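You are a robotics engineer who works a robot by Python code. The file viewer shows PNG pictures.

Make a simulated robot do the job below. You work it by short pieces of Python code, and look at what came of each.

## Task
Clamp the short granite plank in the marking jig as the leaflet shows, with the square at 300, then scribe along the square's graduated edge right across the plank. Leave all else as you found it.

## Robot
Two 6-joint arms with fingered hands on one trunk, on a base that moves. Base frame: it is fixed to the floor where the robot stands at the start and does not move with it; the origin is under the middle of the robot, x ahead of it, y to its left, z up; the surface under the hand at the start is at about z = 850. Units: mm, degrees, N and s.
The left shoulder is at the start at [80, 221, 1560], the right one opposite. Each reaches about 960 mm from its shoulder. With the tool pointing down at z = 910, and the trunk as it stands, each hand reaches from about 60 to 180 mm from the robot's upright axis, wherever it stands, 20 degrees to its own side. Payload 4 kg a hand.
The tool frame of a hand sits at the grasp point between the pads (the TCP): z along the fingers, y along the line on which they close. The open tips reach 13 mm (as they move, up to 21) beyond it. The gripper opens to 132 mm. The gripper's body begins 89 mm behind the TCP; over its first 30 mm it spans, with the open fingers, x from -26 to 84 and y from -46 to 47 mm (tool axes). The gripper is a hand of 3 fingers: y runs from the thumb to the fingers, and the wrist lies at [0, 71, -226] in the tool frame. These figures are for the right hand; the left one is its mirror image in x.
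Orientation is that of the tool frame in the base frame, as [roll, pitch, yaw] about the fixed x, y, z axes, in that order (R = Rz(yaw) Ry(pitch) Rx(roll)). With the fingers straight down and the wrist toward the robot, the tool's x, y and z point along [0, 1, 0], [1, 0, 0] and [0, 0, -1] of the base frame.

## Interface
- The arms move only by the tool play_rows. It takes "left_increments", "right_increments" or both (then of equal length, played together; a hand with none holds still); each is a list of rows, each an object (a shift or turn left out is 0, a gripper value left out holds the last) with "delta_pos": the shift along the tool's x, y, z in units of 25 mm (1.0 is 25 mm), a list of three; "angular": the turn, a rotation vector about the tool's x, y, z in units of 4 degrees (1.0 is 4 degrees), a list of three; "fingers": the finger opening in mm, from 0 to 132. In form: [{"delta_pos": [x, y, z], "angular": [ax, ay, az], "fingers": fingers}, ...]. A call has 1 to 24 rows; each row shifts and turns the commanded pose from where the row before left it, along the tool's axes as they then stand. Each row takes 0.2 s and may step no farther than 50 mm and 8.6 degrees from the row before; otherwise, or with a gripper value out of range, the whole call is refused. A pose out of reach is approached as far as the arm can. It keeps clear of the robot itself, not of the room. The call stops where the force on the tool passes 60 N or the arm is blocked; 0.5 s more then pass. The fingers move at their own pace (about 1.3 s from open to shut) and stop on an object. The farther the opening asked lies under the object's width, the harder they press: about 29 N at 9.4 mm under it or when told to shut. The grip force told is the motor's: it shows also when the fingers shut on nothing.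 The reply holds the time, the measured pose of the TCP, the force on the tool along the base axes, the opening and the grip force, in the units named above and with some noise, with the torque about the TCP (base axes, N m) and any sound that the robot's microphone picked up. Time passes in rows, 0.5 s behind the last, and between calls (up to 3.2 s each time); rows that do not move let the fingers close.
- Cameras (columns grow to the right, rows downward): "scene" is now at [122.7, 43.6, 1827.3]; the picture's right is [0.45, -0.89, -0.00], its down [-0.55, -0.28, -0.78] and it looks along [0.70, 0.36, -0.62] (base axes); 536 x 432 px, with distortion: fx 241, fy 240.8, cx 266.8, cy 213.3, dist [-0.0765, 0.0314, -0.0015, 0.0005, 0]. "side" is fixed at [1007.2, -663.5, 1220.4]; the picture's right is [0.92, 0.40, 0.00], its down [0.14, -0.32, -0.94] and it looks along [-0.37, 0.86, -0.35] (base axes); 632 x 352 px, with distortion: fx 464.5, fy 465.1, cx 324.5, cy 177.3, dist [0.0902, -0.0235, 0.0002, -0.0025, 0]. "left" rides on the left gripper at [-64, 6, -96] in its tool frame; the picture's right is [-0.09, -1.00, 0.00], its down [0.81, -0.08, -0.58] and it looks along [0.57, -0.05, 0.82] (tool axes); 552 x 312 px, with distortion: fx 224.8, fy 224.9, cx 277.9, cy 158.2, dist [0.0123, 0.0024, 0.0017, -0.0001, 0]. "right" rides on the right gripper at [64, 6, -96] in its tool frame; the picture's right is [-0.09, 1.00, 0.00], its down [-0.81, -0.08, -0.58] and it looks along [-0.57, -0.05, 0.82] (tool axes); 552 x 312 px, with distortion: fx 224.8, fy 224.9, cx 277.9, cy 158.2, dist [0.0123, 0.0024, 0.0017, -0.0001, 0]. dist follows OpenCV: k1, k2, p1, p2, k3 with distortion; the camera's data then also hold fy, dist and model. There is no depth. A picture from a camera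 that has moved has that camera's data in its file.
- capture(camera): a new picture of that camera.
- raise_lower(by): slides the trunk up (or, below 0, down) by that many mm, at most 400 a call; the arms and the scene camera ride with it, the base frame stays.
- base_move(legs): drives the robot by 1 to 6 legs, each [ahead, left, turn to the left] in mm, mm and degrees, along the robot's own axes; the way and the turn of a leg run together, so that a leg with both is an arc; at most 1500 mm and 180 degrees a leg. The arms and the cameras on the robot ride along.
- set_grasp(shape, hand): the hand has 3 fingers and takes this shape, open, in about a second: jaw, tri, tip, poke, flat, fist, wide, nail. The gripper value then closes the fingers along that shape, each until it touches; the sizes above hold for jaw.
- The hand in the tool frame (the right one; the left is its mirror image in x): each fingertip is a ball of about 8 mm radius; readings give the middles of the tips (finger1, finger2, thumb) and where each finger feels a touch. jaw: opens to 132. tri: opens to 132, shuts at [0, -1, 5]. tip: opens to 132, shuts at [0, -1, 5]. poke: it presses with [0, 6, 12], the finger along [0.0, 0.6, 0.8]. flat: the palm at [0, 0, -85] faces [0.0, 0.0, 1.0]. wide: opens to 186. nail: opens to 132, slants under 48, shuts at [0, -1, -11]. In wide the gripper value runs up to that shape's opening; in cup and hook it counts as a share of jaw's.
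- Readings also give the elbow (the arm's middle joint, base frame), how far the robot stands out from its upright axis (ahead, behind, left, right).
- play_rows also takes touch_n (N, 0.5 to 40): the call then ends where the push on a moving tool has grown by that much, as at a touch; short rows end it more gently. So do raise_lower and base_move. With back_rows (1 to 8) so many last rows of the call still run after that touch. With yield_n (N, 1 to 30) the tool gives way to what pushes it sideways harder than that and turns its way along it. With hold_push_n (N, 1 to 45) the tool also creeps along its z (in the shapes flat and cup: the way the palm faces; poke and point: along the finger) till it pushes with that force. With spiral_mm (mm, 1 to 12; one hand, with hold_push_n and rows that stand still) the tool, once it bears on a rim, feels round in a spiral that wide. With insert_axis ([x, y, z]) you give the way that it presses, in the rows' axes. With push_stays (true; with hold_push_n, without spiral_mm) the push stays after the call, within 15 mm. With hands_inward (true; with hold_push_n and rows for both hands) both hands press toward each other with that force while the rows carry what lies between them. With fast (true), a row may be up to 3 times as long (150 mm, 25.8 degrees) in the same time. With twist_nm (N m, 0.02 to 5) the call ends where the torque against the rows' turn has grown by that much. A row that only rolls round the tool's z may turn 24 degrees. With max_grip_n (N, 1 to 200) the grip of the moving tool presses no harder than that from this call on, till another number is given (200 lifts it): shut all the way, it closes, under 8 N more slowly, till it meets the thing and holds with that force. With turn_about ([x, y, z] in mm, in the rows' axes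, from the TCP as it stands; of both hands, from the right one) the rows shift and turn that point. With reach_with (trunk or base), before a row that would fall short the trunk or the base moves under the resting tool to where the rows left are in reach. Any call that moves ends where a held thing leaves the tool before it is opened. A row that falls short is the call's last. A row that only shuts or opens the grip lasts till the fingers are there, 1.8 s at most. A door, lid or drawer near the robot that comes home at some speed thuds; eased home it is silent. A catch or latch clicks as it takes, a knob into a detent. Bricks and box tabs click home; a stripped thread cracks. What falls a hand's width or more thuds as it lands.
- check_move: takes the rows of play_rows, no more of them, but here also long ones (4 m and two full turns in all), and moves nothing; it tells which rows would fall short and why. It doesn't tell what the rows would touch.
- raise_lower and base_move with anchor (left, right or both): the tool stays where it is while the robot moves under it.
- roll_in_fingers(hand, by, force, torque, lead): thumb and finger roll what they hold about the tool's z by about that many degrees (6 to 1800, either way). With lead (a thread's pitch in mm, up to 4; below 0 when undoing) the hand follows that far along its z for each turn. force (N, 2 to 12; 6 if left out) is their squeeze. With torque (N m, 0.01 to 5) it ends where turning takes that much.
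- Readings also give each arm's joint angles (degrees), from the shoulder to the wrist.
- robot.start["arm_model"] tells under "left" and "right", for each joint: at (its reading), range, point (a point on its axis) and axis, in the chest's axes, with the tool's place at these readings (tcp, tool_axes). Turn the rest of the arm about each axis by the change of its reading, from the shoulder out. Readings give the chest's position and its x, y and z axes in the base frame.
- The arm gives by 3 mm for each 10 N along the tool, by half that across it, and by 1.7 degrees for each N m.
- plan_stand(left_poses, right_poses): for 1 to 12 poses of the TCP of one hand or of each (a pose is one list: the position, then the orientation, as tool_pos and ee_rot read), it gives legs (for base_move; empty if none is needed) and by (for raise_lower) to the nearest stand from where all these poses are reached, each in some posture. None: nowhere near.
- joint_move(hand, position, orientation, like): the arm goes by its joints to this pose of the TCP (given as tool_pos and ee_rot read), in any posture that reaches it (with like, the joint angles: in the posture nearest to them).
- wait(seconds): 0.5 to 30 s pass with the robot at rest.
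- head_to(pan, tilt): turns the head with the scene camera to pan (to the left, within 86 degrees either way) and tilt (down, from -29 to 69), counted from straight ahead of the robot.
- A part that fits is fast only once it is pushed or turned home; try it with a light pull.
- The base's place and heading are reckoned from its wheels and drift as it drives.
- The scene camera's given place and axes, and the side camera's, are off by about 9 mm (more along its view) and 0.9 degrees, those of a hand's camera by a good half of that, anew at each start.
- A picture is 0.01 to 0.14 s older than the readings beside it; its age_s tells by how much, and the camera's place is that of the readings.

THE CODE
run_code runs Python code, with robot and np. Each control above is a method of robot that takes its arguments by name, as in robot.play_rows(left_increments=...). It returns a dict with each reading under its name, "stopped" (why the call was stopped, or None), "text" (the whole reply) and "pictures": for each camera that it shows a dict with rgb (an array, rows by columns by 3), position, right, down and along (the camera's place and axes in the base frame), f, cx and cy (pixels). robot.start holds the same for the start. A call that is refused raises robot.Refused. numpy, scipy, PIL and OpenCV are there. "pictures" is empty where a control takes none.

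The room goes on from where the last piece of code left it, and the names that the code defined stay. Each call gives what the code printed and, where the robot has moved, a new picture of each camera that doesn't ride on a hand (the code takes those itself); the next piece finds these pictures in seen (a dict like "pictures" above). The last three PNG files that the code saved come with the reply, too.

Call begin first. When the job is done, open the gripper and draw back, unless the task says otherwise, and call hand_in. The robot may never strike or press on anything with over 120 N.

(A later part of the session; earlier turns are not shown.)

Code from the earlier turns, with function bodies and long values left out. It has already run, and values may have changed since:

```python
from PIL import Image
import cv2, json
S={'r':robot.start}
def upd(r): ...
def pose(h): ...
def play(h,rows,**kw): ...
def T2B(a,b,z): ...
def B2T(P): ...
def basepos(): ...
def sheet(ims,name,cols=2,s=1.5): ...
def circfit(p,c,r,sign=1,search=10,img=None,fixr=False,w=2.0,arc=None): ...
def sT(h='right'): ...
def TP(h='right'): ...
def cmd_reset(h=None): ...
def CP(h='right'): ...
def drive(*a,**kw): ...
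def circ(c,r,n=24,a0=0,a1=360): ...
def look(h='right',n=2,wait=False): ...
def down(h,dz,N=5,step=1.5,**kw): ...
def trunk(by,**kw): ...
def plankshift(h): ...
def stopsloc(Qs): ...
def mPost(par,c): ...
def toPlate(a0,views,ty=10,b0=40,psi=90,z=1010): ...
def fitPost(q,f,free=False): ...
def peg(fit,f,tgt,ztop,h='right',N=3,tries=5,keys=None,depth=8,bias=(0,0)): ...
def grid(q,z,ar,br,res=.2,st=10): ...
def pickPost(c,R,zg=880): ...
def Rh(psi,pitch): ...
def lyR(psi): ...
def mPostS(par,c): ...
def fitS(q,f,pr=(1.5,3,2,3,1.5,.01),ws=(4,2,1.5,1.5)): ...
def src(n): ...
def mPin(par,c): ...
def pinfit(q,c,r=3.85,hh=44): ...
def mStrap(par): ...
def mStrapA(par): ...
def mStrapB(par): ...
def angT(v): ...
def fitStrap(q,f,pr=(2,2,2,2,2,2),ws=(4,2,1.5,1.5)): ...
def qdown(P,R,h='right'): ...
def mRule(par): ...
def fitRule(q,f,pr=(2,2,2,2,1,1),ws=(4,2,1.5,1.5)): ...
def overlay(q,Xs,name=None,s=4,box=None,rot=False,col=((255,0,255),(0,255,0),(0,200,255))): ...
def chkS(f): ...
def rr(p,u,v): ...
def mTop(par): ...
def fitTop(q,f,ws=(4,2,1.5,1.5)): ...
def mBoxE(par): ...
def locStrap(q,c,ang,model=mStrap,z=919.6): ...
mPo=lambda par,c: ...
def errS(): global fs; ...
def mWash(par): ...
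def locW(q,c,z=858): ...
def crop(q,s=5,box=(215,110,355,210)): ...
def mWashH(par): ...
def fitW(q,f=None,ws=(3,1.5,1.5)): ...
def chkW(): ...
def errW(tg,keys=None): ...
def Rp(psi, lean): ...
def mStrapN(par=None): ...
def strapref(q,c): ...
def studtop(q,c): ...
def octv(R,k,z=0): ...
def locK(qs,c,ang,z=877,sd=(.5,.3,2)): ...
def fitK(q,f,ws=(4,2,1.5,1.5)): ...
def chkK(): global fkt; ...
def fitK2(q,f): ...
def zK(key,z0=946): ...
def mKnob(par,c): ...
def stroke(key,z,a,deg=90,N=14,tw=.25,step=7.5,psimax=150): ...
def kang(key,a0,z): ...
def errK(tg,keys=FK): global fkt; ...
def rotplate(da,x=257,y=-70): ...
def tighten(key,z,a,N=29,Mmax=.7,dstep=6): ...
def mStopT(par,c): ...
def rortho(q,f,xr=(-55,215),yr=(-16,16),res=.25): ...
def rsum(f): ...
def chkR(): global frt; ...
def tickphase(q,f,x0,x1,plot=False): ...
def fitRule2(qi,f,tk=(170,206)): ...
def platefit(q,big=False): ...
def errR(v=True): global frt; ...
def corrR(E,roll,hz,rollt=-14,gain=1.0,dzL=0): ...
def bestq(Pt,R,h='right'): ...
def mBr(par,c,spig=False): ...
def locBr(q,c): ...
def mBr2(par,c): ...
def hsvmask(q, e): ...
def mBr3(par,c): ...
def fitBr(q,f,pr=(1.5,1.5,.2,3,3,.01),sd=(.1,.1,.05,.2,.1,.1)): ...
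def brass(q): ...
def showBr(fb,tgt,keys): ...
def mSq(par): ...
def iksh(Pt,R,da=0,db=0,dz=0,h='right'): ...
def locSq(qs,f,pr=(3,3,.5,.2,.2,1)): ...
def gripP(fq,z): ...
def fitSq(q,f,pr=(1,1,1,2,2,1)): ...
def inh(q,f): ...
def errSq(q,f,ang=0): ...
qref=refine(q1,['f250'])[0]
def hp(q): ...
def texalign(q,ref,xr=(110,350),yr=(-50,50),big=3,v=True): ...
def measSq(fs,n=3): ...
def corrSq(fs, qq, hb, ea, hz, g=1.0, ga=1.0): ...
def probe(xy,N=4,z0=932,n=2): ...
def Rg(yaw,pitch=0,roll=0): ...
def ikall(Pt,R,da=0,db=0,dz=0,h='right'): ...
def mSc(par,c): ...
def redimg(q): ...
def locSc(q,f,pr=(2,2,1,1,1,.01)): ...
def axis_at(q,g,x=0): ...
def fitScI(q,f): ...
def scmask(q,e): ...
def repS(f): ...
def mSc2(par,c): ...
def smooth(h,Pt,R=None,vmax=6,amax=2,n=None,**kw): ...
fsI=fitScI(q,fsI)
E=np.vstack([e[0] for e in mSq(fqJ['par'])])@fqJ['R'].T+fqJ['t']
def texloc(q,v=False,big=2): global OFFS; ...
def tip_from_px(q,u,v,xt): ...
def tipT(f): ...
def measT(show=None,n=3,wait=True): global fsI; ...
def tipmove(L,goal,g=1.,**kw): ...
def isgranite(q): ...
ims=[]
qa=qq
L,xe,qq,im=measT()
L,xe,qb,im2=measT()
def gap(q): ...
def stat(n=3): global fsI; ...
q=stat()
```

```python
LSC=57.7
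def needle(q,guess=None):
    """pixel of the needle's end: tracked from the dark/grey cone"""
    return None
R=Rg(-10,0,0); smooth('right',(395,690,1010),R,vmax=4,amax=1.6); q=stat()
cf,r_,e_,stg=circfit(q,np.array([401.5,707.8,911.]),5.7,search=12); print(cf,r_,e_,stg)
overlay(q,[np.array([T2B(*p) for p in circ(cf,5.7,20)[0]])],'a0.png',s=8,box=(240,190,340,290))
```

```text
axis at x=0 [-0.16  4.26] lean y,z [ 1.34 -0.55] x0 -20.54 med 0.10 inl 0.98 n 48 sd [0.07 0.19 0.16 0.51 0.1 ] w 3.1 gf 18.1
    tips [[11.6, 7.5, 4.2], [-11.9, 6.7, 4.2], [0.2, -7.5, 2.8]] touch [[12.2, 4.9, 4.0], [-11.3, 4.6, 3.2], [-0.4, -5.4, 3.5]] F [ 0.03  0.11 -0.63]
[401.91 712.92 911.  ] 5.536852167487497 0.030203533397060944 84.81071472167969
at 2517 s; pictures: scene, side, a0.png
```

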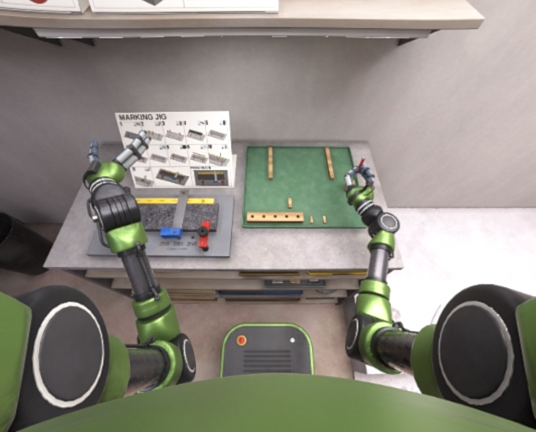

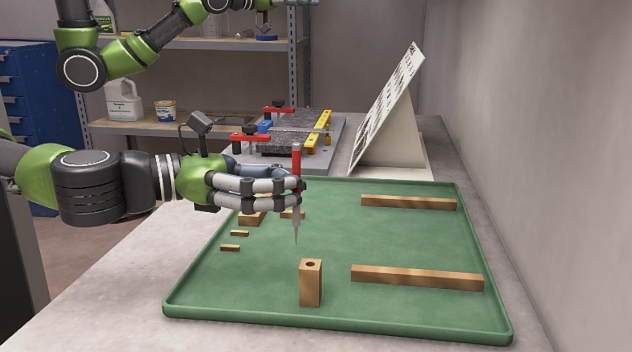

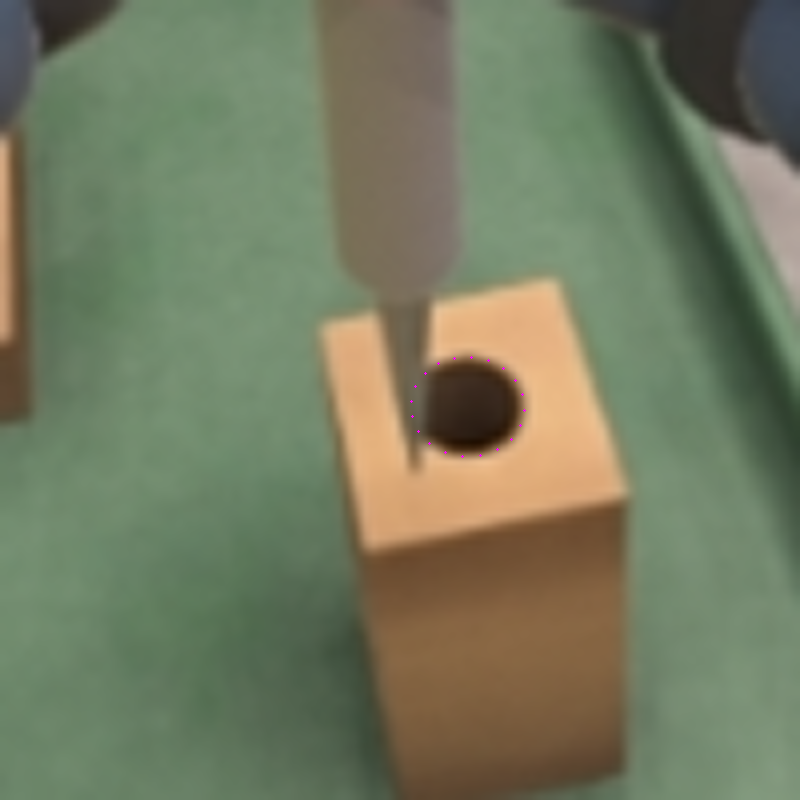

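```python
HC=cf.copy(); TIPx=tip_from_px(q,291.4,248.9,fsI['t'][0]-LSC); print(TIPx)
def tipW(t): 
    P,R_=pose('right'); return B2T(P+R_@t)
smooth('right',CP()+HC+[0,0,8]-B2T(q['tp']+q['tR']@TIPx),vmax=3); q=look(n=3,wait=True); print(B2T(q['tp']+q['tR']@TIPx)-HC)
smooth('right',CP()+HC+[0,0,-10]-B2T(q['tp']+q['tR']@TIPx),vmax=2.5,touch_n=3); print(sT())
def fmean(t=2.):
    upd(robot.wait(seconds=t)); return B2T(S['r']['right_mean force'])
F0_=fmean(3); C0=CP().copy(); yt=B2T(R[:,1]); zt=B2T(R[:,2]); ims=[]
def sweep(u,steps,lim=2.0):
    for s_ in steps:
        smooth('right',C0+u*s_,vmax=1.2); F=fmean()-F0_; q=look(n=2); f=fitScI(q,fsI); d=f['R'][:,2]; t=f['t']
        print('  %.1f: at %.1f F %.2f Fz %.2f'%(s_,(B2T(q['tp'])-C0)@u,F@u,F[2]),'axis',(t+d*(0-t[0])/d[0])[1:],'lean',np.degrees(d[1:]/d[0]),'x0 %.1f'%t[0],S['r']['right_fingertips'])
        if abs(F@u)>lim: break
    return q
print('+y'); ims.append(sweep(yt,[4,6,8,10])); sweep(yt,[0])
print('-y'); ims.append(sweep(-yt,[4,6,8,10])); sweep(yt,[0])
print('-z'); ims.append(sweep(-zt,[4,6,8,10])); ims.append(sweep(yt,[0]))
sheet([cv2.resize(p['rgb'][0:290,220:370],None,fx=3,fy=3,interpolation=cv2.INTER_CUBIC) for p in ims],'a0.png',4,1)
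```

```text
[-78.24  -1.84   1.54]
[-0.34 -1.07  7.07]
right T[403.92 711.17 977.9 ] psi -99.9 tilt [ 9.85 56.44] F[-0.62 -0.34 -0.6 ] M[-0.01 -0.01  0.  ] w 3.1 gf 17.6 stop None ['right_touch: [[11.9, 4.9, 4.3], [-11.0, 4.3, 3.7], [-0.1, -3.8, 2.5]]']
+y
  4.0: at 3.6 F -0.50 Fz -0.07 axis [-0.05  4.33] lean [ 1.1 -0.8] x0 -20.6 [[11.6, 7.5, 4.2], [-11.9, 6.7, 4.2], [0.0, -6.4, 2.4]]
  6.0: at 5.8 F -0.74 Fz -0.04 axis [-0.04  4.14] lean [ 2.83 -0.42] x0 -20.5 [[12.0, 7.5, 3.2], [-11.9, 6.7, 4.2], [0.0, -6.4, 2.4]]
  8.0: at 7.9 F -1.31 Fz -0.03 axis [-0.14  4.26] lean [4.34 0.07] x0 -20.5 [[12.0, 7.5, 3.2], [-11.9, 5.6, 4.7], [-0.7, -8.5, 3.1]]
  10.0: at 9.5 F -1.62 Fz -0.34 axis [-0.15  4.46] lean [5.94 0.18] x0 -20.5 [[12.0, 7.5, 3.2], [-11.9, 5.6, 4.7], [-0.7, -8.5, 3.1]]
  0.0: at -1.4 F -0.24 Fz 0.11 axis [-0.06  4.35] lean [ 1.41 -1.73] x0 -20.5 [[11.7, 7.0, 4.1], [-12.1, 7.3, 4.6], [-0.7, -8.5, 3.1]]
-y
  4.0: at 5.9 F 0.11 Fz 0.02 axis [-0.16  4.31] lean [ 1.71 -1.58] x0 -20.5 [[11.7, 7.0, 4.1], [-12.1, 7.3, 4.6], [-0.7, -8.5, 3.1]]
  6.0: at 6.5 F -0.13 Fz -0.01 axis [-0.13  4.45] lean [ 1.2 -0.9] x0 -20.5 [[11.7, 7.0, 4.1], [-12.1, 7.3, 4.6], [-0.7, -8.5, 3.1]]
  8.0: at 9.2 F -0.38 Fz 0.21 axis [-0.06  4.33] lean [-0.84 -1.6 ] x0 -20.5 [[11.7, 7.0, 4.1], [-12.1, 7.3, 4.6], [-0.7, -8.5, 3.1]]
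  10.0: at 11.0 F -0.22 Fz -0.14 axis [0.02 4.24] lean [-1.89 -1.96] x0 -20.5 [[11.7, 7.0, 4.1], [-12.1, 7.3, 4.6], [-0.1, -7.5, 2.1]]
  0.0: at -0.6 F -0.08 Fz 0.14 axis [-0.07  4.14] lean [ 0.06 -0.13] x0 -20.6 [[11.7, 7.0, 4.1], [-11.7, 7.1, 2.6], [-0.1, -8.0, 2.5]]
-z
  4.0: at 2.7 F 0.13 Fz 0.09 axis [-0.1   4.22] lean [-0.24 -1.15] x0 -20.5 [[11.7, 7.0, 4.1], [-12.3, 6.4, 4.1], [-0.1, -8.0, 2.5]]
  6.0: at 4.2 F 0.11 Fz 0.26 axis [-0.13  4.29] lean [-0.24 -0.87] x0 -20.6 [[11.7, 7.0, 4.1], [-12.3, 6.4, 4.1], [-0.1, -8.0, 2.5]]
  8.0: at 6.2 F -0.01 Fz 0.14 axis [-0.17  4.37] lean [-0.35 -1.88] x0 -20.5 [[11.7, 7.0, 4.1], [-12.3, 6.4, 4.1], [-0.1, -8.0, 2.5]]
  10.0: at 7.0 F -0.05 Fz 0.04 axis [-0.19  4.5 ] lean [-0.19 -2.58] x0 -20.5 [[11.7, 7.0, 4.1], [-12.3, 6.4, 4.1], [-0.1, -8.0, 2.5]]
  0.0: at -1.2 F -0.15 Fz 0.08 axis [-0.35  4.44] lean [ 0.32 -0.63] x0 -20.6 [[11.7, 7.0, 4.1], [-12.4, 7.0, 3.6], [-0.1, -8.0, 2.5]]
at 2577 s; pictures: scene, side, a0.png
```

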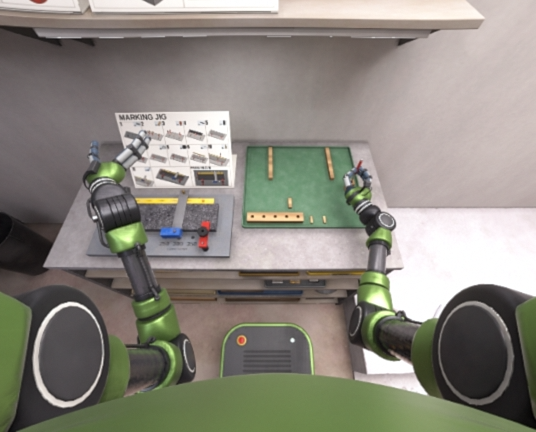

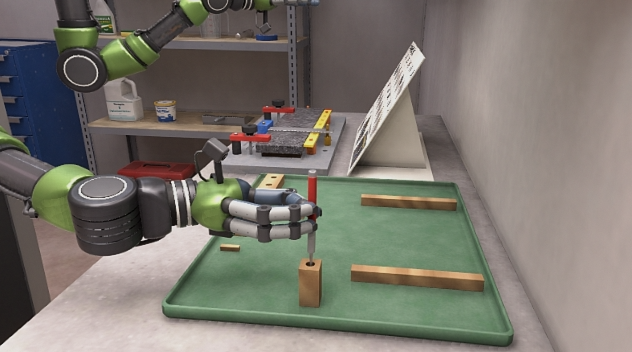

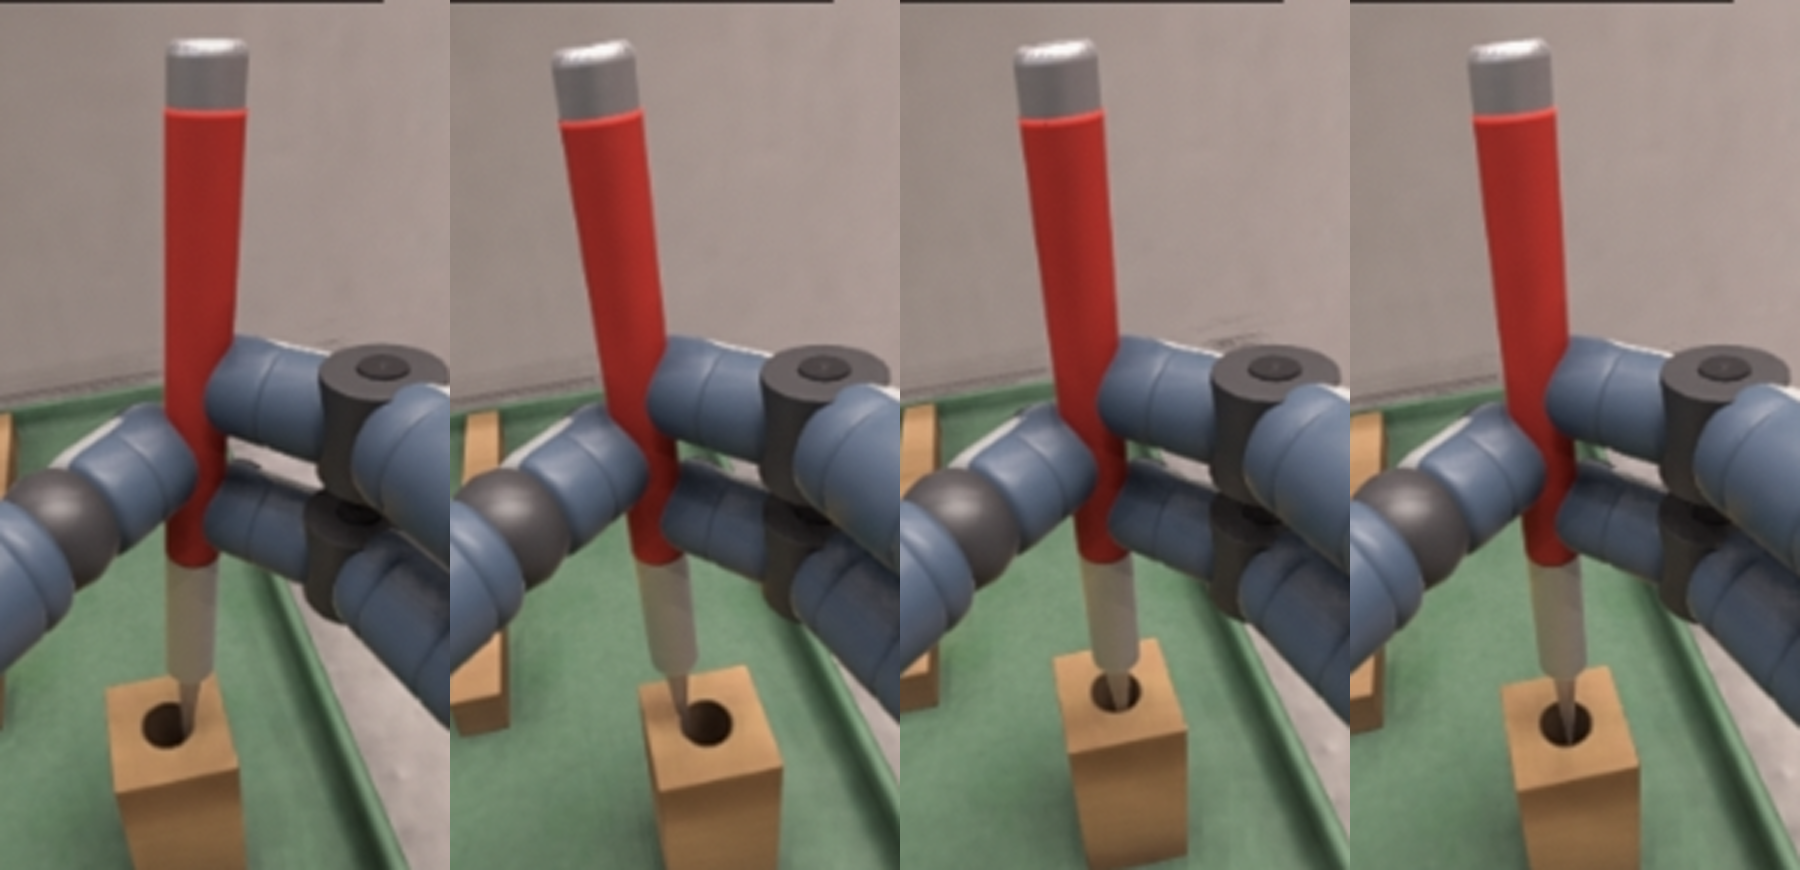

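```python
a0,b0,_=basepos()
for A0,B0,dz in [(-750,0,0),(-850,0,0),(-850,-60,0),(-950,0,0),(-750,-60,0),(-850,0,-80),(-850,0,60)]:
    for yaw in (-90,-75,-60):
        print(A0,B0,dz,yaw,[[o for o in ikall((-226,b,984),Rg(yaw,11,-10),A0-a0,B0-b0,dz)] for b in (505,625)])
```

```text
-750 0 0 -90 [[([13, -2, 0, 94, 117, 39, -23], 41.4), ([13, -2, 0, 94, -63, -39, 157], 14.8)], [([10, 17, 0, 70, 110, 40, -14], 54.4), ([10, 17, 0, 70, -70, -40, 166], 5.7)]]
-750 0 0 -75 [[([20, -9, 0, 101, 140, 22, -49], 23.7), ([20, -9, 0, 101, -40, -22, 131], 34.4)], [([14, 9, 0, 81, 128, 24, -36], 35.8), ([14, 9, 0, 81, -52, -24, 144], 28.0)]]
-750 0 0 -60 [[([30, -12, 0, 104, -148, 20, -124], 15.9), ([30, -12, 0, 104, 32, -20, 56], 30.9)], [([21, 4, 0, 87, -172, 16, -98], -8.3), ([21, 4, 0, 87, 8, -16, 82], 48.0)]]
-850 0 0 -90 [[([27, 4, 0, 88, 127, 27, -35], 36.7), ([27, 4, 0, 88, -53, -27, 145], 27.0)], [([21, 22, 0, 62, 111, 29, -16], 48.3), ([21, 22, 0, 62, -69, -29, 164], 8.5)]]
-850 0 0 -75 [[([34, -2, 0, 93, -179, 17, -91], -15.1), ([34, -2, 0, 93, 1, -17, 89], 41.5)], [([26, 15, 0, 73, 149, 15, -58], 14.9), ([26, 15, 0, 73, -31, -15, 122], 50.3)]]
-850 0 0 -60 [[([43, -3, 0, 95, -126, 30, -148], 24.4), ([43, -3, 0, 95, 54, -30, 32], 39.7)], [([33, 12, 0, 78, -136, 20, -136], 27.9), ([33, 12, 0, 78, 44, -20, 44], 57.4)]]
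-850 -60 0 -90 [[([24, 12, 0, 77, 120, 29, -27], 43.9), ([24, 12, 0, 77, -60, -29, 153], 18.9)], [([19, 35, 0, 41, 96, 29, 1], 26.9), ([19, 35, 0, 41, -84, -29, -179], -6.7)]]
-850 -60 0 -75 [[([30, 6, 0, 84, 165, 16, -75], -0.8), ([30, 6, 0, 84, -15, -16, 105], 50.7)], [([23, 25, 0, 58, 127, 13, -36], 36.6), ([23, 25, 0, 58, -53, -13, 144], 27.8)]]
-850 -60 0 -60 [[([38, 4, 0, 87, -132, 24, -141], 31.1), ([38, 4, 0, 87, 48, -24, 39], 47.5)], [([29, 21, 0, 65, -136, 15, -136], 27.7), ([29, 21, 0, 65, 44, -15, 44], 50.9)]]
-950 0 0 -90 [[([38, 12, 0, 77, 143, 18, -52], 21.4), ([38, 12, 0, 77, -37, -18, 128], 43.5)], [([30, 32, 0, 47, 103, 18, -10], 32.9), ([30, 32, 0, 47, -77, -18, 170], 1.7)]]
-950 0 0 -75 [[([45, 8, 0, 82, -144, 19, -128], 19.9), ([45, 8, 0, 82, 36, -19, 52], 53.4)], [([36, 25, 0, 59, -167, 8, -103], -3.4), ([36, 25, 0, 59, 13, -8, 77], 44.5)]]
-950 0 0 -60 [[([53, 8, 0, 82, -115, 37, -159], 12.6), ([53, 8, 0, 82, 65, -37, 21], 53.3)], [([42, 22, 0, 62, -114, 25, -161], 11.3), ([42, 22, 0, 62, 66, -25, 19], 48.0)]]
-750 -60 0 -90 [[([11, 7, 0, 83, 114, 40, -19], 50.1), ([11, 7, 0, 83, -66, -40, 161], 11.4)], [([9, 29, 0, 51, 102, 40, -4], 37.5), ([9, 29, 0, 51, -78, -40, 176], -4.3)]]
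-750 -60 0 -75 [[([17, 0, 0, 92, 135, 24, -43], 29.5), ([17, 0, 0, 92, -45, -24, 137], 35.0)], [([13, 19, 0, 67, 119, 24, -26], 45.0), ([13, 19, 0, 67, -61, -24, 154], 18.0)]]
-750 -60 0 -60 [[([25, -4, 0, 96, -162, 18, -109], 2.3), ([25, -4, 0, 96, 18, -18, 71], 38.6)], [([19, 13, 0, 75, 178, 14, -88], -14.0), ([19, 13, 0, 75, -2, -14, 92], 59.7)]]
-850 0 -80 -90 [[([27, 4, 0, 101, 143, 37, -53], 21.5), ([27, 4, 0, 101, -37, -37, 127], 34.5)], [([21, 21, 0, 77, 130, 36, -39], 34.1), ([21, 21, 0, 77, -50, -36, 141], 30.8)]]
-850 0 -80 -75 [[([34, -1, 0, 106, -179, 30, -91], -15.5), ([34, -1, 0, 106, 1, -30, 89], 28.7)], [([26, 15, 0, 87, 163, 27, -73], 0.8), ([26, 15, 0, 87, -17, -27, 107], 48.3)]]
-850 0 -80 -60 [[([44, -3, 0, 108, -140, 39, -130], 23.9), ([44, -3, 0, 108, 40, -39, 50], 26.9)], [([33, 11, 0, 91, -153, 31, -118], 11.3), ([33, 11, 0, 91, 27, -31, 62], 43.9)]]
-850 0 60 -90 [[([27, 5, 0, 75, 107, 22, -13], 57.3), ([27, 5, 0, 75, -73, -22, 167], 4.5)], [([21, 27, 0, 45, 87, 27, 11], 31.0), ([21, 27, 0, 45, -93, -27, -169], 3.0)]]
-850 0 60 -75 [[([34, 0, 0, 82, -178, 7, -93], -13.8), ([34, 0, 0, 82, 2, -7, 87], 53.4)], [([26, 18, 0, 59, 101, 8, -9], 44.6), ([26, 18, 0, 59, -79, -8, 171], 1.2)]]
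-850 0 60 -60 [[([43, -2, 0, 84, -108, 25, -168], 4.4), ([43, -2, 0, 84, 72, -25, 12], 51.4)], [([33, 14, 0, 64, -104, 14, -170], 2.2), ([33, 14, 0, 64, 76, -14, 10], 50.2)]]
at 2577 s; pictures: none, as the robot has not moved
```

```python
q=stat()
smooth('right',C0+[-1.2,1.0,0],vmax=1.5)
r=smooth('right',CP()+[0,0,-38],vmax=2.5,touch_n=3); print(sT())
if not r['stopped']:
    r=down('right',8,N=2,step=1); print(sT()); z0=TP()[2]
    ax=pose('right')[1].T@np.array([0,0,-1.])
    r=play('right',[{'delta_pos':[0,0,0]}]*20,hold_push_n=6,insert_axis=[float(x) for x in ax]); cmd_reset('right'); print(sT(),TP()[2]-z0)
    q=stat(); ZFLOOR=TP()[2]
a0,b0,_=basepos()
for yaw in (-10,-25,-40,-55,-65,-75,-80):
    print(yaw,[[o for o in ikall((-260,b,z),Rg(yaw,11*yaw/-75,-10*yaw/-75),-750-a0,0-b0,-80) if o[0][5]<0] for b,z in ((560,1040),(505,984),(625,984))])
```

```text
axis at x=0 [-0.36  4.32] lean y,z [ 0.33 -0.84] x0 -20.58 med 0.02 inl 1.00 n 47 sd [0.06 0.2  0.16 0.51 0.09] w 2.7 gf 18.4
    tips [[11.7, 7.0, 4.1], [-12.4, 7.0, 3.6], [-0.1, -8.0, 2.5]] touch [[11.7, 4.1, 4.0], [-12.3, 3.6, 3.1], [0.6, -5.6, 3.1]] F [-0.15 -0.13 -0.18]
right T[401.86 713.03 961.  ] psi -99.9 tilt [ 9.85 56.44] F[-0.55 -0.46  0.8 ] M[-0.02 -0.    0.  ] w 2.7 gf 18.0 stop stopped in row 15 (right hand): the force on the tool changed by as much as was asked; the commanded pose now lies on the row's line, as far along as the tool got ['right_touch: [[11.7, 5.7, 3.8], [-11.6, 5.5, 3.9], [0.0, -4.8, 2.6]]', "stopped in row 15 (right hand): the force on the tool changed by as much as was asked; the commanded pose now lies on the row's line, as far along as the tool got"]
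-10 [[([50, 2, 0, 104, 85, -81, 17], 30.8)], [([57, -4, 0, 101, 88, -87, 8], 27.9)], [([43, 8, 0, 87, 86, -74, 6], 41.2)]]
-25 [[([43, -4, 0, 113, 74, -62, 24], 22.0)], [([50, -11, 0, 110, 81, -67, 12], 24.8)], [([37, 2, 0, 97, 77, -54, 15], 38.4)]]
-40 [[([34, -7, 0, 118, 53, -44, 41], 17.0)], [([40, -16, 0, 116, 67, -44, 24], 19.1)], [([28, 0, 0, 101, 58, -34, 33], 33.7)]]
-55 [[([23, -6, 0, 119, 15, -35, 76], 16.0)], [([27, -16, 0, 118, 30, -26, 60], 17.1)], [([19, 1, 0, 102, 12, -24, 78], 33.4)]]
-65 [[([17, -4, 0, 117, -12, -37, 101], 17.7)], [([20, -14, 0, 117, -10, -27, 99], 17.8)], [([14, 4, 0, 99, -22, -28, 111], 35.7)]]
-75 [[([12, 1, 0, 114, -31, -45, 119], 21.0)], [([14, -10, 0, 115, -34, -36, 124], 20.1)], [([10, 8, 0, 95, -41, -37, 131], 39.7)]]
-80 [[([10, 3, 0, 112, -38, -50, 125], 23.2)], [([12, -7, 0, 113, -42, -42, 131], 21.8)], [([8, 11, 0, 93, -47, -42, 137], 35.1)]]
at 2582 s; pictures: scene, side
```

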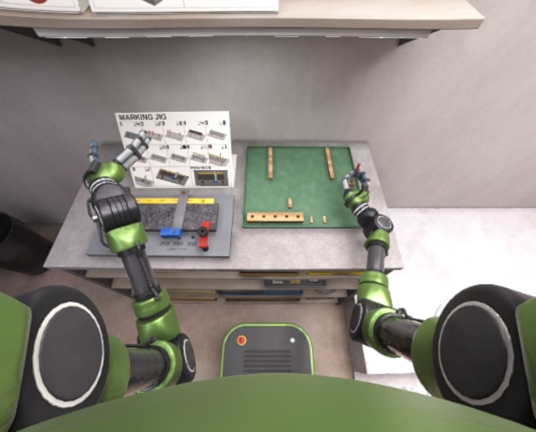

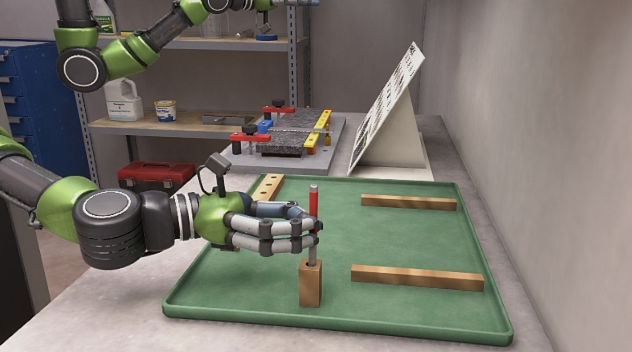

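```python
down('right',-3,N=0,step=1.5)
for i in range(3):
    q=look(n=3,wait=True); fsI=fitScI(q,fsI)
    Xb=B2T(q['tp']+q['tR']@np.array([-52,(fsI['t']+fsI['R']@[0,0,-32])[1],2.9])); d=HC-Xb; print(d)
    if np.linalg.norm(d[:2])<.7: break
    smooth('right',CP()+np.r_[d[:2],0]*.8,vmax=1.5)
r=smooth('right',CP()+[0,0,-25],vmax=2,touch_n=3); print(sT())
if not r['stopped']:
    r=down('right',8,N=2,step=1); print(sT()); z0=TP()[2]
    ax=pose('right')[1].T@np.array([0,0,-1.])
    r=play('right',[{'delta_pos':[0,0,0]}]*20,hold_push_n=6,insert_axis=[float(x) for x in ax]); cmd_reset('right'); print(sT(),TP()[2]-z0)
q=stat(); Image.fromarray(q['rgb'][:,150:450]).resize((900,936),Image.LANCZOS).save('a0.png')
```

```text
[-0.24 -2.37 -2.07]
[-0.03 -0.17 -1.51]
right T[401.5  711.47 960.9 ] psi -99.9 tilt [ 9.85 56.44] F[ 0.38 -0.11  1.7 ] M[-0.03  0.02 -0.02] w 2.7 gf 17.6 stop stopped in row 7 (right hand): the force on the tool changed by as much as was asked; the commanded pose now lies on the row's line, as far along as the tool got ['right_touch: [[12.1, 5.1, 4.1], [-12.3, 4.2, 5.1], [-0.8, -4.6, 3.0]]', "stopped in row 7 (right hand): the force on the tool changed by as much as was asked; the commanded pose now lies on the row's line, as far along as the tool got"]
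  axis at x=0 [-0.28  4.35] lean y,z [-0.03 -1.19] x0 -20.48 med 0.08 inl 1.00 n 47 sd [0.07 0.21 0.17 0.52 0.09] w 2.7 gf 18.1
    tips [[11.7, 7.0, 4.1], [-12.4, 7.0, 3.6], [-0.1, -8.0, 2.5]] touch [[12.4, 5.3, 3.8], [-11.8, 5.7, 3.7], [0.1, -5.3, 2.5]] F [-0.51 -0.13  0.83]
at 2587 s; pictures: scene, side, a0.png
```

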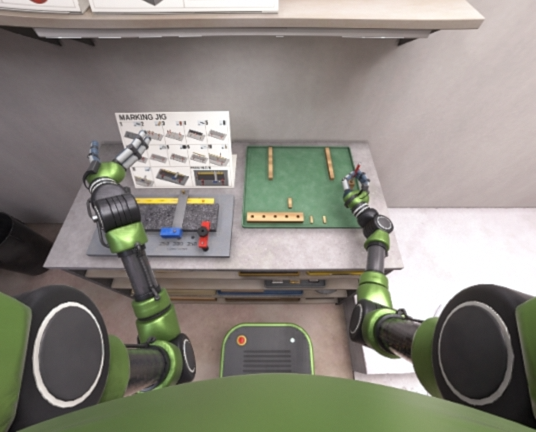

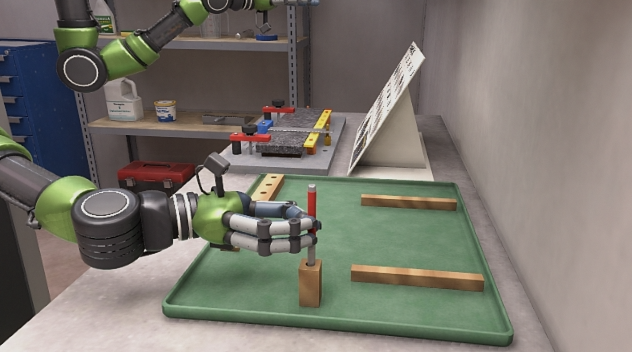

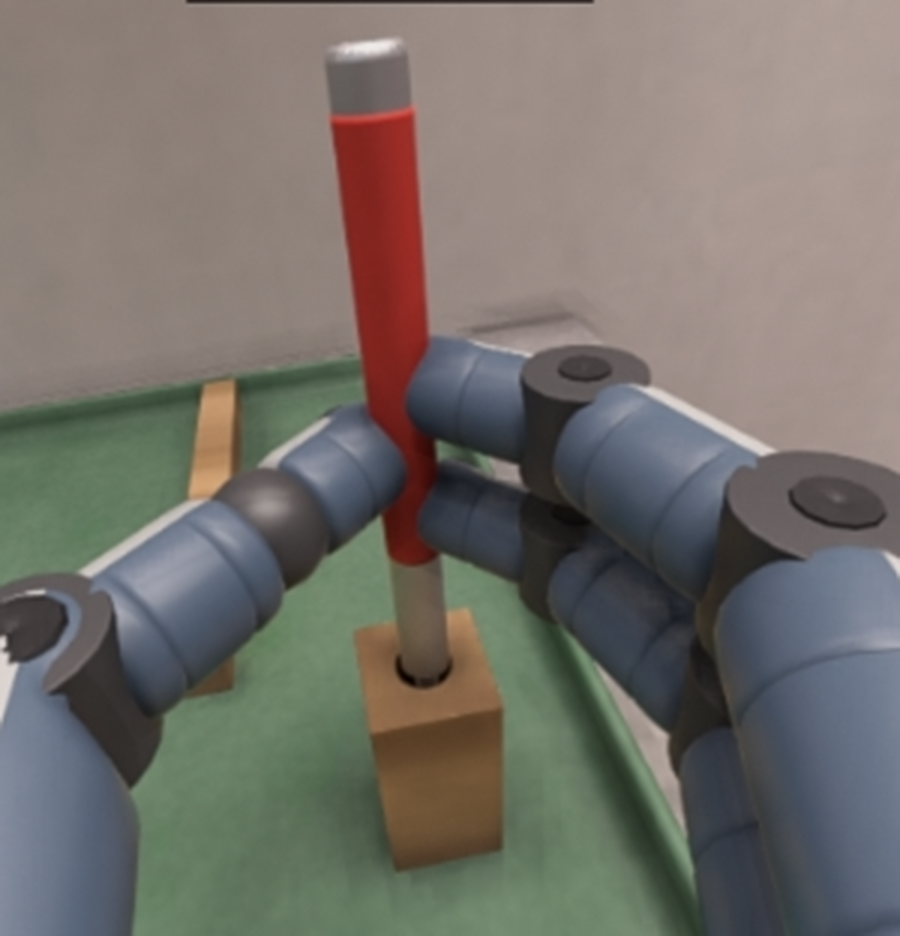

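```python
smooth('right',CP()+[-.2,-1.8,.5],vmax=1.)
r=smooth('right',CP()+[0,0,-21],vmax=2,touch_n=3); print(sT())
if not r['stopped']:
    r=down('right',8,N=2,step=1); print(sT()); z0=TP()[2]
    ax=pose('right')[1].T@np.array([0,0,-1.])
    r=play('right',[{'delta_pos':[0,0,0]}]*20,hold_push_n=6,insert_axis=[float(x) for x in ax]); cmd_reset('right'); print(sT(),TP()[2]-z0)
q=stat(); Image.fromarray(q['rgb'][:,150:450]).resize((900,936),Image.LANCZOS).save('a0.png')
```

```text
right T[401.32 709.43 961.3 ] psi -99.9 tilt [ 9.85 56.44] F[ 0.64 -0.29  0.9 ] M[ 0.02 -0.01  0.  ] w 3.5 gf 18.4 stop stopped in row 5 (right hand): the force on the tool changed by as much as was asked; the commanded pose now lies on the row's line, as far along as the tool got ['right_touch: [[11.7, 4.5, 4.7], [-11.6, 5.2, 4.5], [0.8, -4.9, 2.9]]', "stopped in row 5 (right hand): the force on the tool changed by as much as was asked; the commanded pose now lies on the row's line, as far along as the tool got"]
  axis at x=0 [0.1 4.2] lean y,z [ 0.13 -1.44] x0 -20.40 med 0.07 inl 0.98 n 47 sd [0.07 0.2  0.17 0.5  0.09] w 3.5 gf 17.7
    tips [[11.7, 7.0, 4.1], [-12.4, 7.0, 3.6], [0.0, -7.1, 2.7]] touch [[11.8, 4.4, 3.9], [-12.6, 4.9, 4.1], [0.1, -5.3, 3.5]] F [-0.26 -0.03  0.67]
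at 2590 s; pictures: scene, side, a0.png
```

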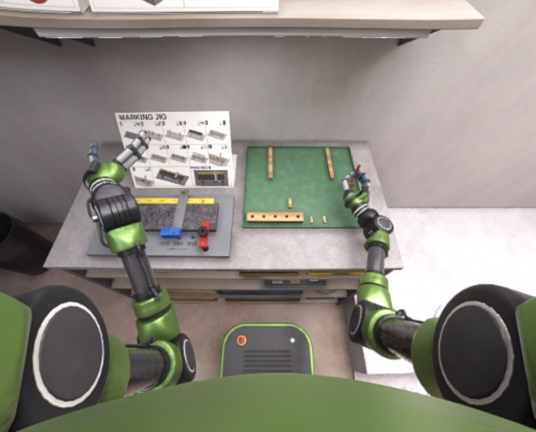

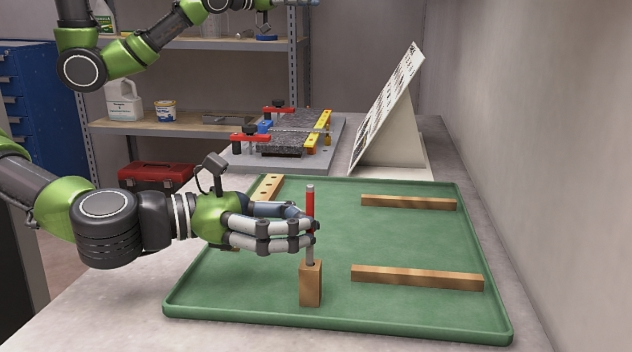

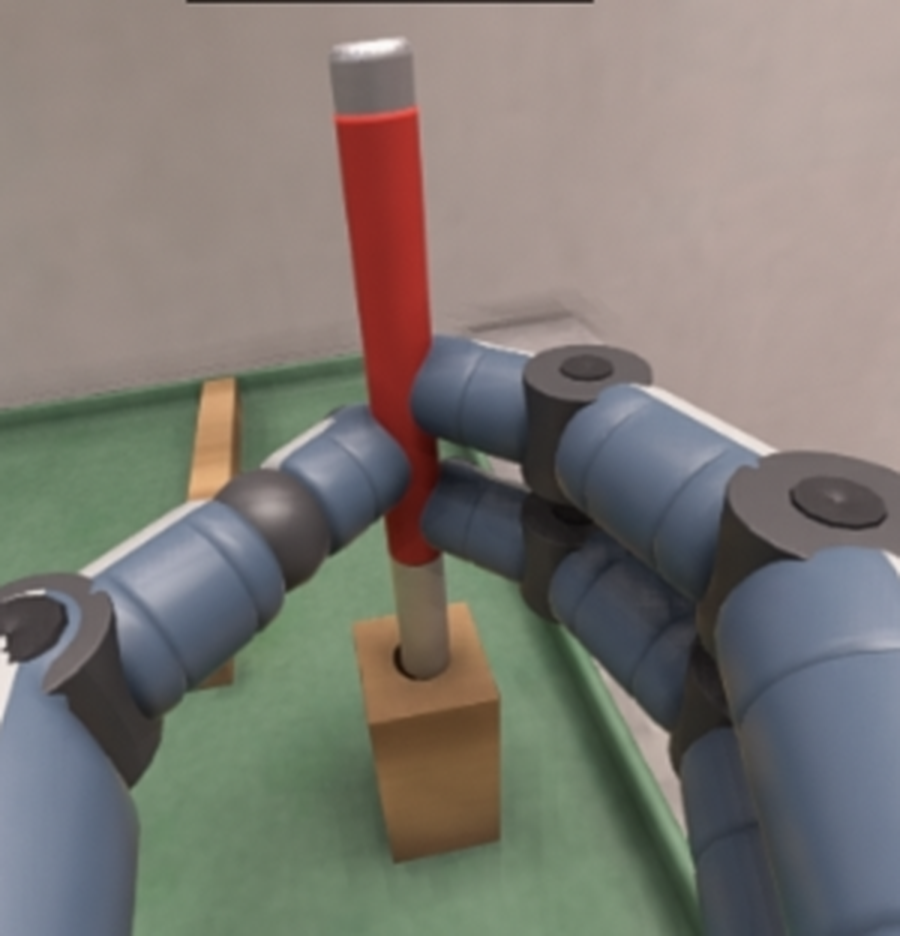

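```python
def pushrows(d,n,N,extra_still=0,**kw):
    R_=pose('right')[1]; v=R_.T@T2B(*d)/n/25; ax=R_.T@np.array([0,0,-1.])
    r=play('right',[{'delta_pos':[float(x) for x in v]}]*n+[{'delta_pos':[0,0,0]}]*extra_still,hold_push_n=N,insert_axis=[float(x) for x in ax],**kw); cmd_reset('right'); return r
r=pushrows((-1.4,.3,0),6,2,18); print(sT())
if TP()[2]<955:
    r=pushrows((0,0,0),1,2.5,20); print(sT()); z0=TP()[2]
    r=pushrows((0,0,0),1,6,20); print(sT(),TP()[2]-z0)
q=stat(); Image.fromarray(q['rgb'][:,150:450]).resize((900,936),Image.LANCZOS).save('a0.png')
```

```text
right T[400.82 709.16 947.7 ] psi -99.9 tilt [ 9.85 56.44] F[ 0.15  0.03 -0.66] M[-0.01  0.    0.04] w 4.0 gf 18.3 stop None ['right_touch: [[11.0, 4.4, 3.3], [-12.4, 5.3, 3.8], [-0.2, -5.0, 2.9]]']
right T[401.92 709.36 937.5 ] psi -99.9 tilt [ 9.85 56.44] F[ 0.13 -0.2   0.83] M[0.02 0.   0.01] w 4.2 gf 17.7 stop None ['right_touch: [[11.2, 5.5, 4.4], [-11.7, 5.4, 3.9], [0.0, -4.8, 1.9]]']
right T[402.24 709.37 937.1 ] psi -99.9 tilt [ 9.85 56.44] F[ 0.14 -0.5   5.1 ] M[ 0.02 -0.01 -0.01] w 4.2 gf 17.7 stop None ['right_touch: [[12.1, 4.7, 4.2], [-11.8, 5.1, 3.6], [0.1, -5.0, 3.5]]'] -0.39999999999997726
  axis at x=0 [-0.23  4.01] lean y,z [-0.19 -1.22] x0 -20.11 med 0.12 inl 1.00 n 48 sd [0.07 0.2  0.16 0.51 0.09] w 4.2 gf 17.9
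    tips [[11.7, 7.0, 4.1], [-12.4, 7.0, 3.6], [0.4, -8.3, 3.2]] touch [[12.0, 5.4, 4.4], [-12.1, 5.0, 4.4], [0.2, -5.4, 3.8]] F [ 0.32 -0.15  4.74]
at 2605 s; pictures: scene, side, a0.png
```

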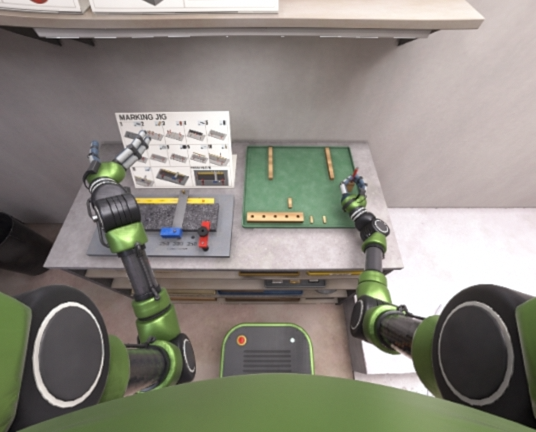

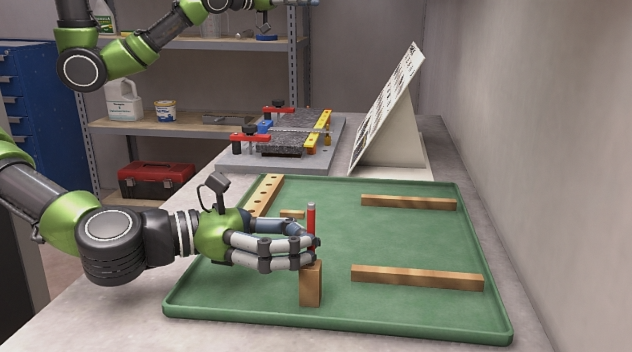

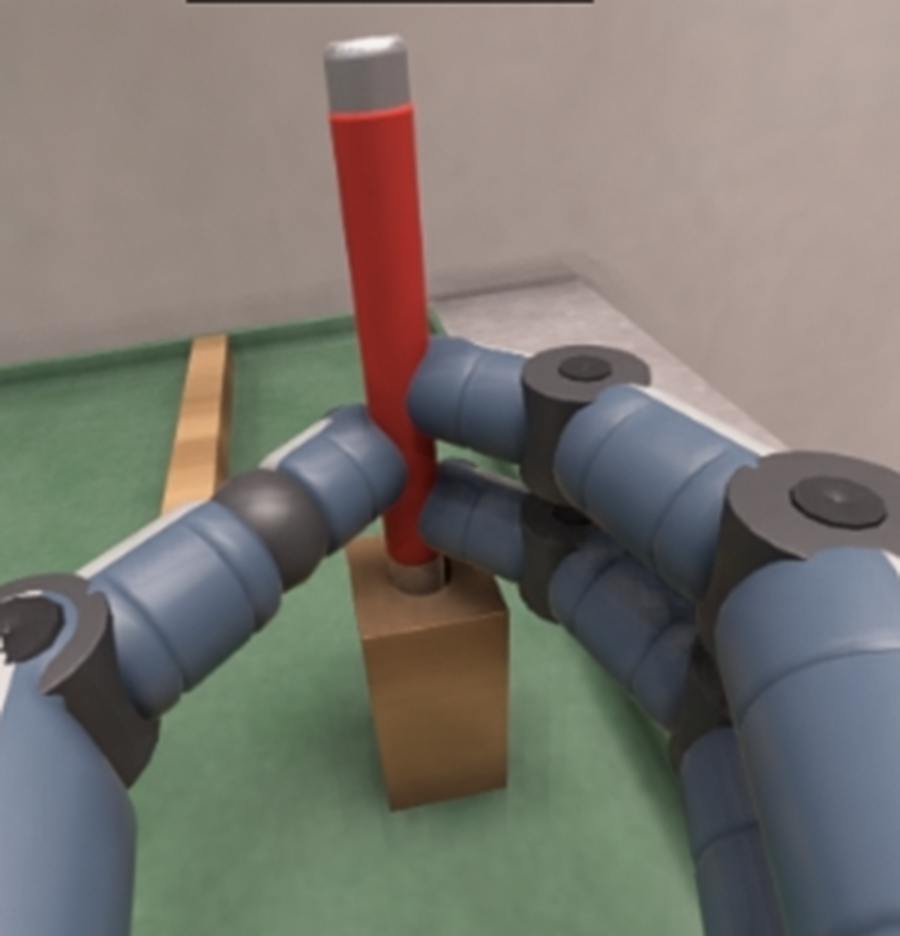

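```python
HOLD2=dict(tcp=TP().copy(),base=basepos())
smooth('right',CP()+[0,0,50],vmax=3.5,touch_n=6); print(sT())
smooth('right',CP()+[0,0,60],vmax=4); q=stat()
TIPq=q
smooth('right',(450,600,1060),Rg(-30,5,-4),vmax=8,amax=2); q=stat()
trunk(-80,anchor='right'); q=stat(); print(sT(),S['r']['right_joint angles'])
RS=Rg(-78,11,-9)
smooth('right',(500,585,1055),Rg(-55,8,-7),vmax=5,amax=1.7); print(sT(),S['r']['right_joint angles'])
smooth('right',(560,580,1050),RS,vmax=5,amax=1.6); q=stat(); print(sT(),S['r']['right_joint angles'],B2T(S['r']['right_elbow']))
Image.fromarray(q['rgb']).resize((1104,624),Image.LANCZOS).save('a0.png')
```

```text
right T[401.76 710.24 982.  ] psi -99.9 tilt [ 9.85 56.44] F[-0.53  0.68 -0.1 ] M[ 0.    0.04 -0.01] w 3.8 gf 18.4 stop None ['right_touch: [[11.5, 4.3, 4.9], [-12.2, 4.9, 4.6], [-0.3, -4.9, 3.2]]']
  axis at x=0 [-0.78  4.42] lean y,z [ 0.63 -1.4 ] x0 -20.53 med 0.11 inl 0.98 n 48 sd [0.07 0.2  0.17 0.5  0.09] w 2.5 gf 18.2
    tips [[12.2, 5.9, 4.2], [-11.5, 6.2, 4.9], [0.4, -8.3, 3.2]] touch [[11.6, 3.8, 3.8], [-11.1, 3.9, 4.0], [-0.3, -6.9, 3.7]] F [-0.06  0.11 -0.35]
  axis at x=0 [-0.19  4.51] lean y,z [ 0.38 -1.07] x0 -20.65 med 0.12 inl 0.96 n 48 sd [0.08 0.2  0.17 0.51 0.1 ] w 3.1 gf 18.5
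    tips [[11.7, 6.7, 4.6], [-12.0, 7.7, 3.2], [0.4, -8.3, 3.2]] touch [[11.6, 5.4, 3.6], [-11.0, 4.9, 3.6], [-0.1, -4.9, 3.0]] F [ 0.12 -0.13 -0.32]
trunk 1361.4 None ['right_touch: [[11.5, 4.8, 3.6], [-10.5, 3.7, 3.3], [-0.1, -5.5, 2.5]]']
  axis at x=0 [-0.21  4.52] lean y,z [ 0.4  -1.29] x0 -20.60 med 0.10 inl 0.94 n 48 sd [0.07 0.21 0.17 0.51 0.09] w 3.1 gf 17.6
    tips [[11.7, 6.7, 4.6], [-12.0, 7.7, 3.2], [0.4, -8.3, 3.2]] touch [[12.3, 5.1, 4.4], [-12.2, 4.9, 3.5], [0.2, -4.5, 3.2]] F [-0.25 -0.05 -0.6 ]
right T[ 448.24  599.9  1062.4 ] psi -119.5 tilt [28.43 49.53] F[-0.25 -0.05 -0.6 ] M[-0.01  0.   -0.01] w 3.1 gf 17.6 stop None ['right_touch: [[12.3, 5.1, 4.4], [-12.2, 4.9, 3.5], [0.2, -4.5, 3.2]]'] [22.0, -12.1, 0.0, 124.9, 51.7, -42.7, 43.5]
right T[ 499.68  584.14 1053.7 ] psi -144.1 tilt [46.51 32.44] F[-0.09  0.76 -0.1 ] M[-0.01 -0.06  0.  ] w 3.1 gf 18.1 stop None ['right_touch: [[12.1, 4.4, 5.0], [-12.4, 5.4, 4.1], [0.6, -5.0, 3.3]]'] [13.0, -9.0, 0.0, 123.9, -2.5, -35.7, 92.2]
  axis at x=0 [0.09 4.88] lean y,z [0.53 0.15] x0 -20.89 med 0.12 inl 0.94 n 48 sd [0.08 0.21 0.17 0.59 0.1 ] w 3.0 gf 18.0
    tips [[11.7, 6.7, 4.6], [-12.0, 7.7, 3.2], [0.4, -8.3, 3.2]] touch [[11.6, 4.4, 3.9], [-11.7, 5.1, 4.1], [0.2, -4.8, 3.3]] F [-0.56 -0.17 -0.37]
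right T[ 560.72  579.3  1049.1 ] psi -166.2 tilt [55.08 11.91] F[-0.56 -0.17 -0.37] M[-0.    0.02 -0.02] w 3.0 gf 18.0 stop None ['right_touch: [[11.6, 4.4, 3.9], [-11.7, 5.1, 4.1], [0.2, -4.8, 3.3]]'] [11.2, 0.9, 0.0, 114.9, -35.4, -46.7, 122.6] [297.65 146.08 987.7 ]
at 2634 s; pictures: scene, side, a0.png
```

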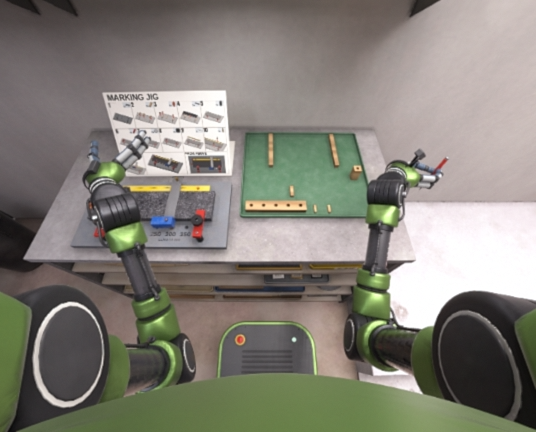

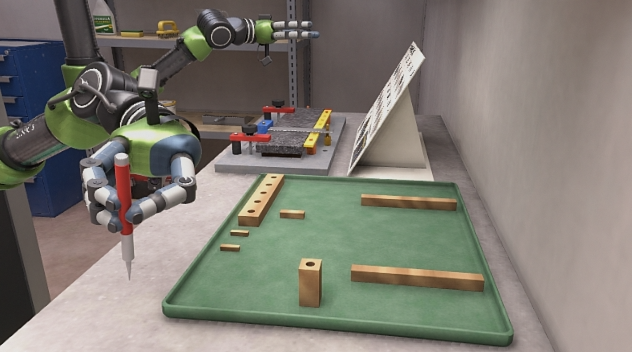

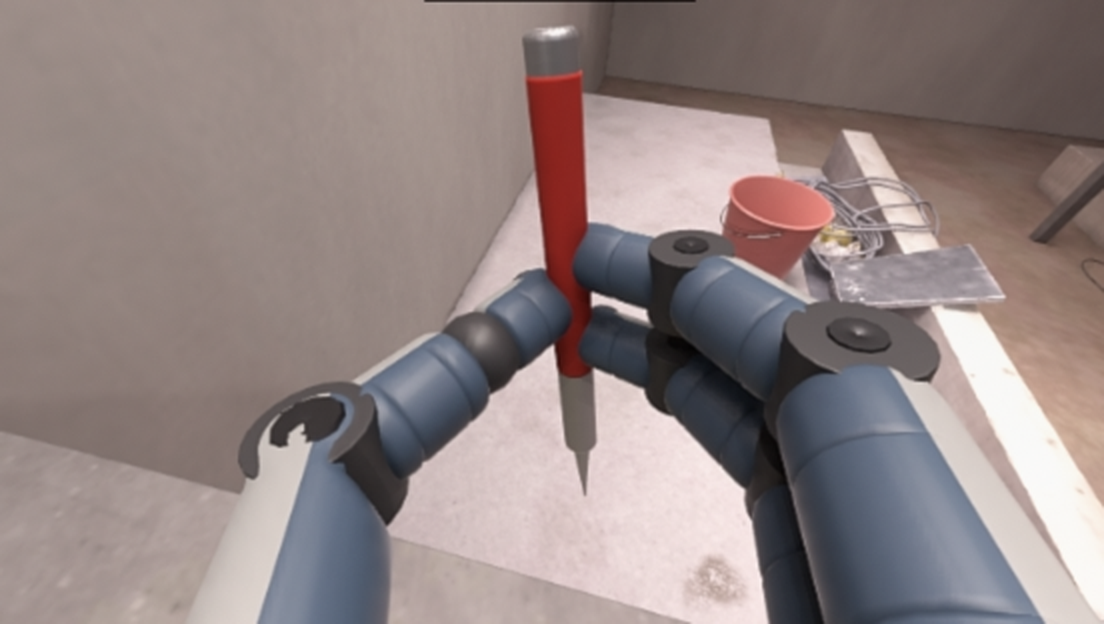

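```python
qcal=q; Image.fromarray(cv2.resize(q['rgb'][215:260,275:310],None,fx=20,fy=20,interpolation=cv2.INTER_CUBIC)).save('a1.png')
drive(-300,0,touch_n=15); drive(-750,0,touch_n=15); q=stat(); print(sT())
S['scr']=True
smooth('right',(-225,590,1015),RS,vmax=4); q=stat(); print(sT(),S['r']['right_joint angles'])
qq=texalign(q,qref,xr=(130,410),big=14); OFFS=np.r_[qq['corr'][:2],0]
overlay(qq,[E],'a0.png',s=3,box=(0,0,552,312))
```

```text
base [-307.    -3.3    0.9] None []
base [-770.     4.4    0.1] None []
  axis at x=0 [-0.14  4.12] lean y,z [ 0.73 -1.51] x0 -20.41 med 0.12 inl 0.94 n 49 sd [0.07 0.21 0.17 0.5  0.09] w 3.0 gf 18.0
    tips [[11.7, 6.7, 4.6], [-12.0, 7.7, 3.2], [0.4, -8.3, 3.2]] touch [[11.7, 4.7, 4.4], [-11.0, 5.3, 4.0], [0.4, -5.3, 3.2]] F [ 0.01  0.09 -0.55]
right T[-274.69  556.74 1049.4 ] psi -166.3 tilt [55.1  11.81] F[ 0.01  0.09 -0.55] M[-0.02  0.03  0.01] w 3.0 gf 18.0 stop None ['right_touch: [[11.7, 4.7, 4.4], [-11.0, 5.3, 4.0], [0.4, -5.3, 3.2]]']
  axis at x=0 [-0.34  4.  ] lean y,z [ 0.24 -2.39] x0 -20.35 med 0.11 inl 0.96 n 48 sd [0.07 0.21 0.18 0.51 0.09] w 3.0 gf 17.9
    tips [[11.7, 6.7, 4.6], [-12.0, 7.7, 3.2], [0.4, -8.3, 3.2]] touch [[11.5, 4.4, 4.4], [-12.2, 3.7, 4.4], [0.1, -5.7, 2.9]] F [-0.45  0.05 -0.34]
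right T[-224.28  589.26 1015.  ] psi -166.3 tilt [55.03 11.64] F[-0.45  0.05 -0.34] M[ 0.03 -0.03 -0.01] w 3.0 gf 17.9 stop None ['right_touch: [[11.5, 4.4, 4.4], [-12.2, 3.7, 4.4], [0.1, -5.7, 2.9]]'] [17.1, 6.1, 0.0, 103.1, -31.8, -38.4, 121.4]
  tex [ 4.2  -7.56  0.   -0.01 -0.01  0.07] n 636 ncc 0.96
at 2658 s; pictures: scene, side, a1.png, a0.png
```

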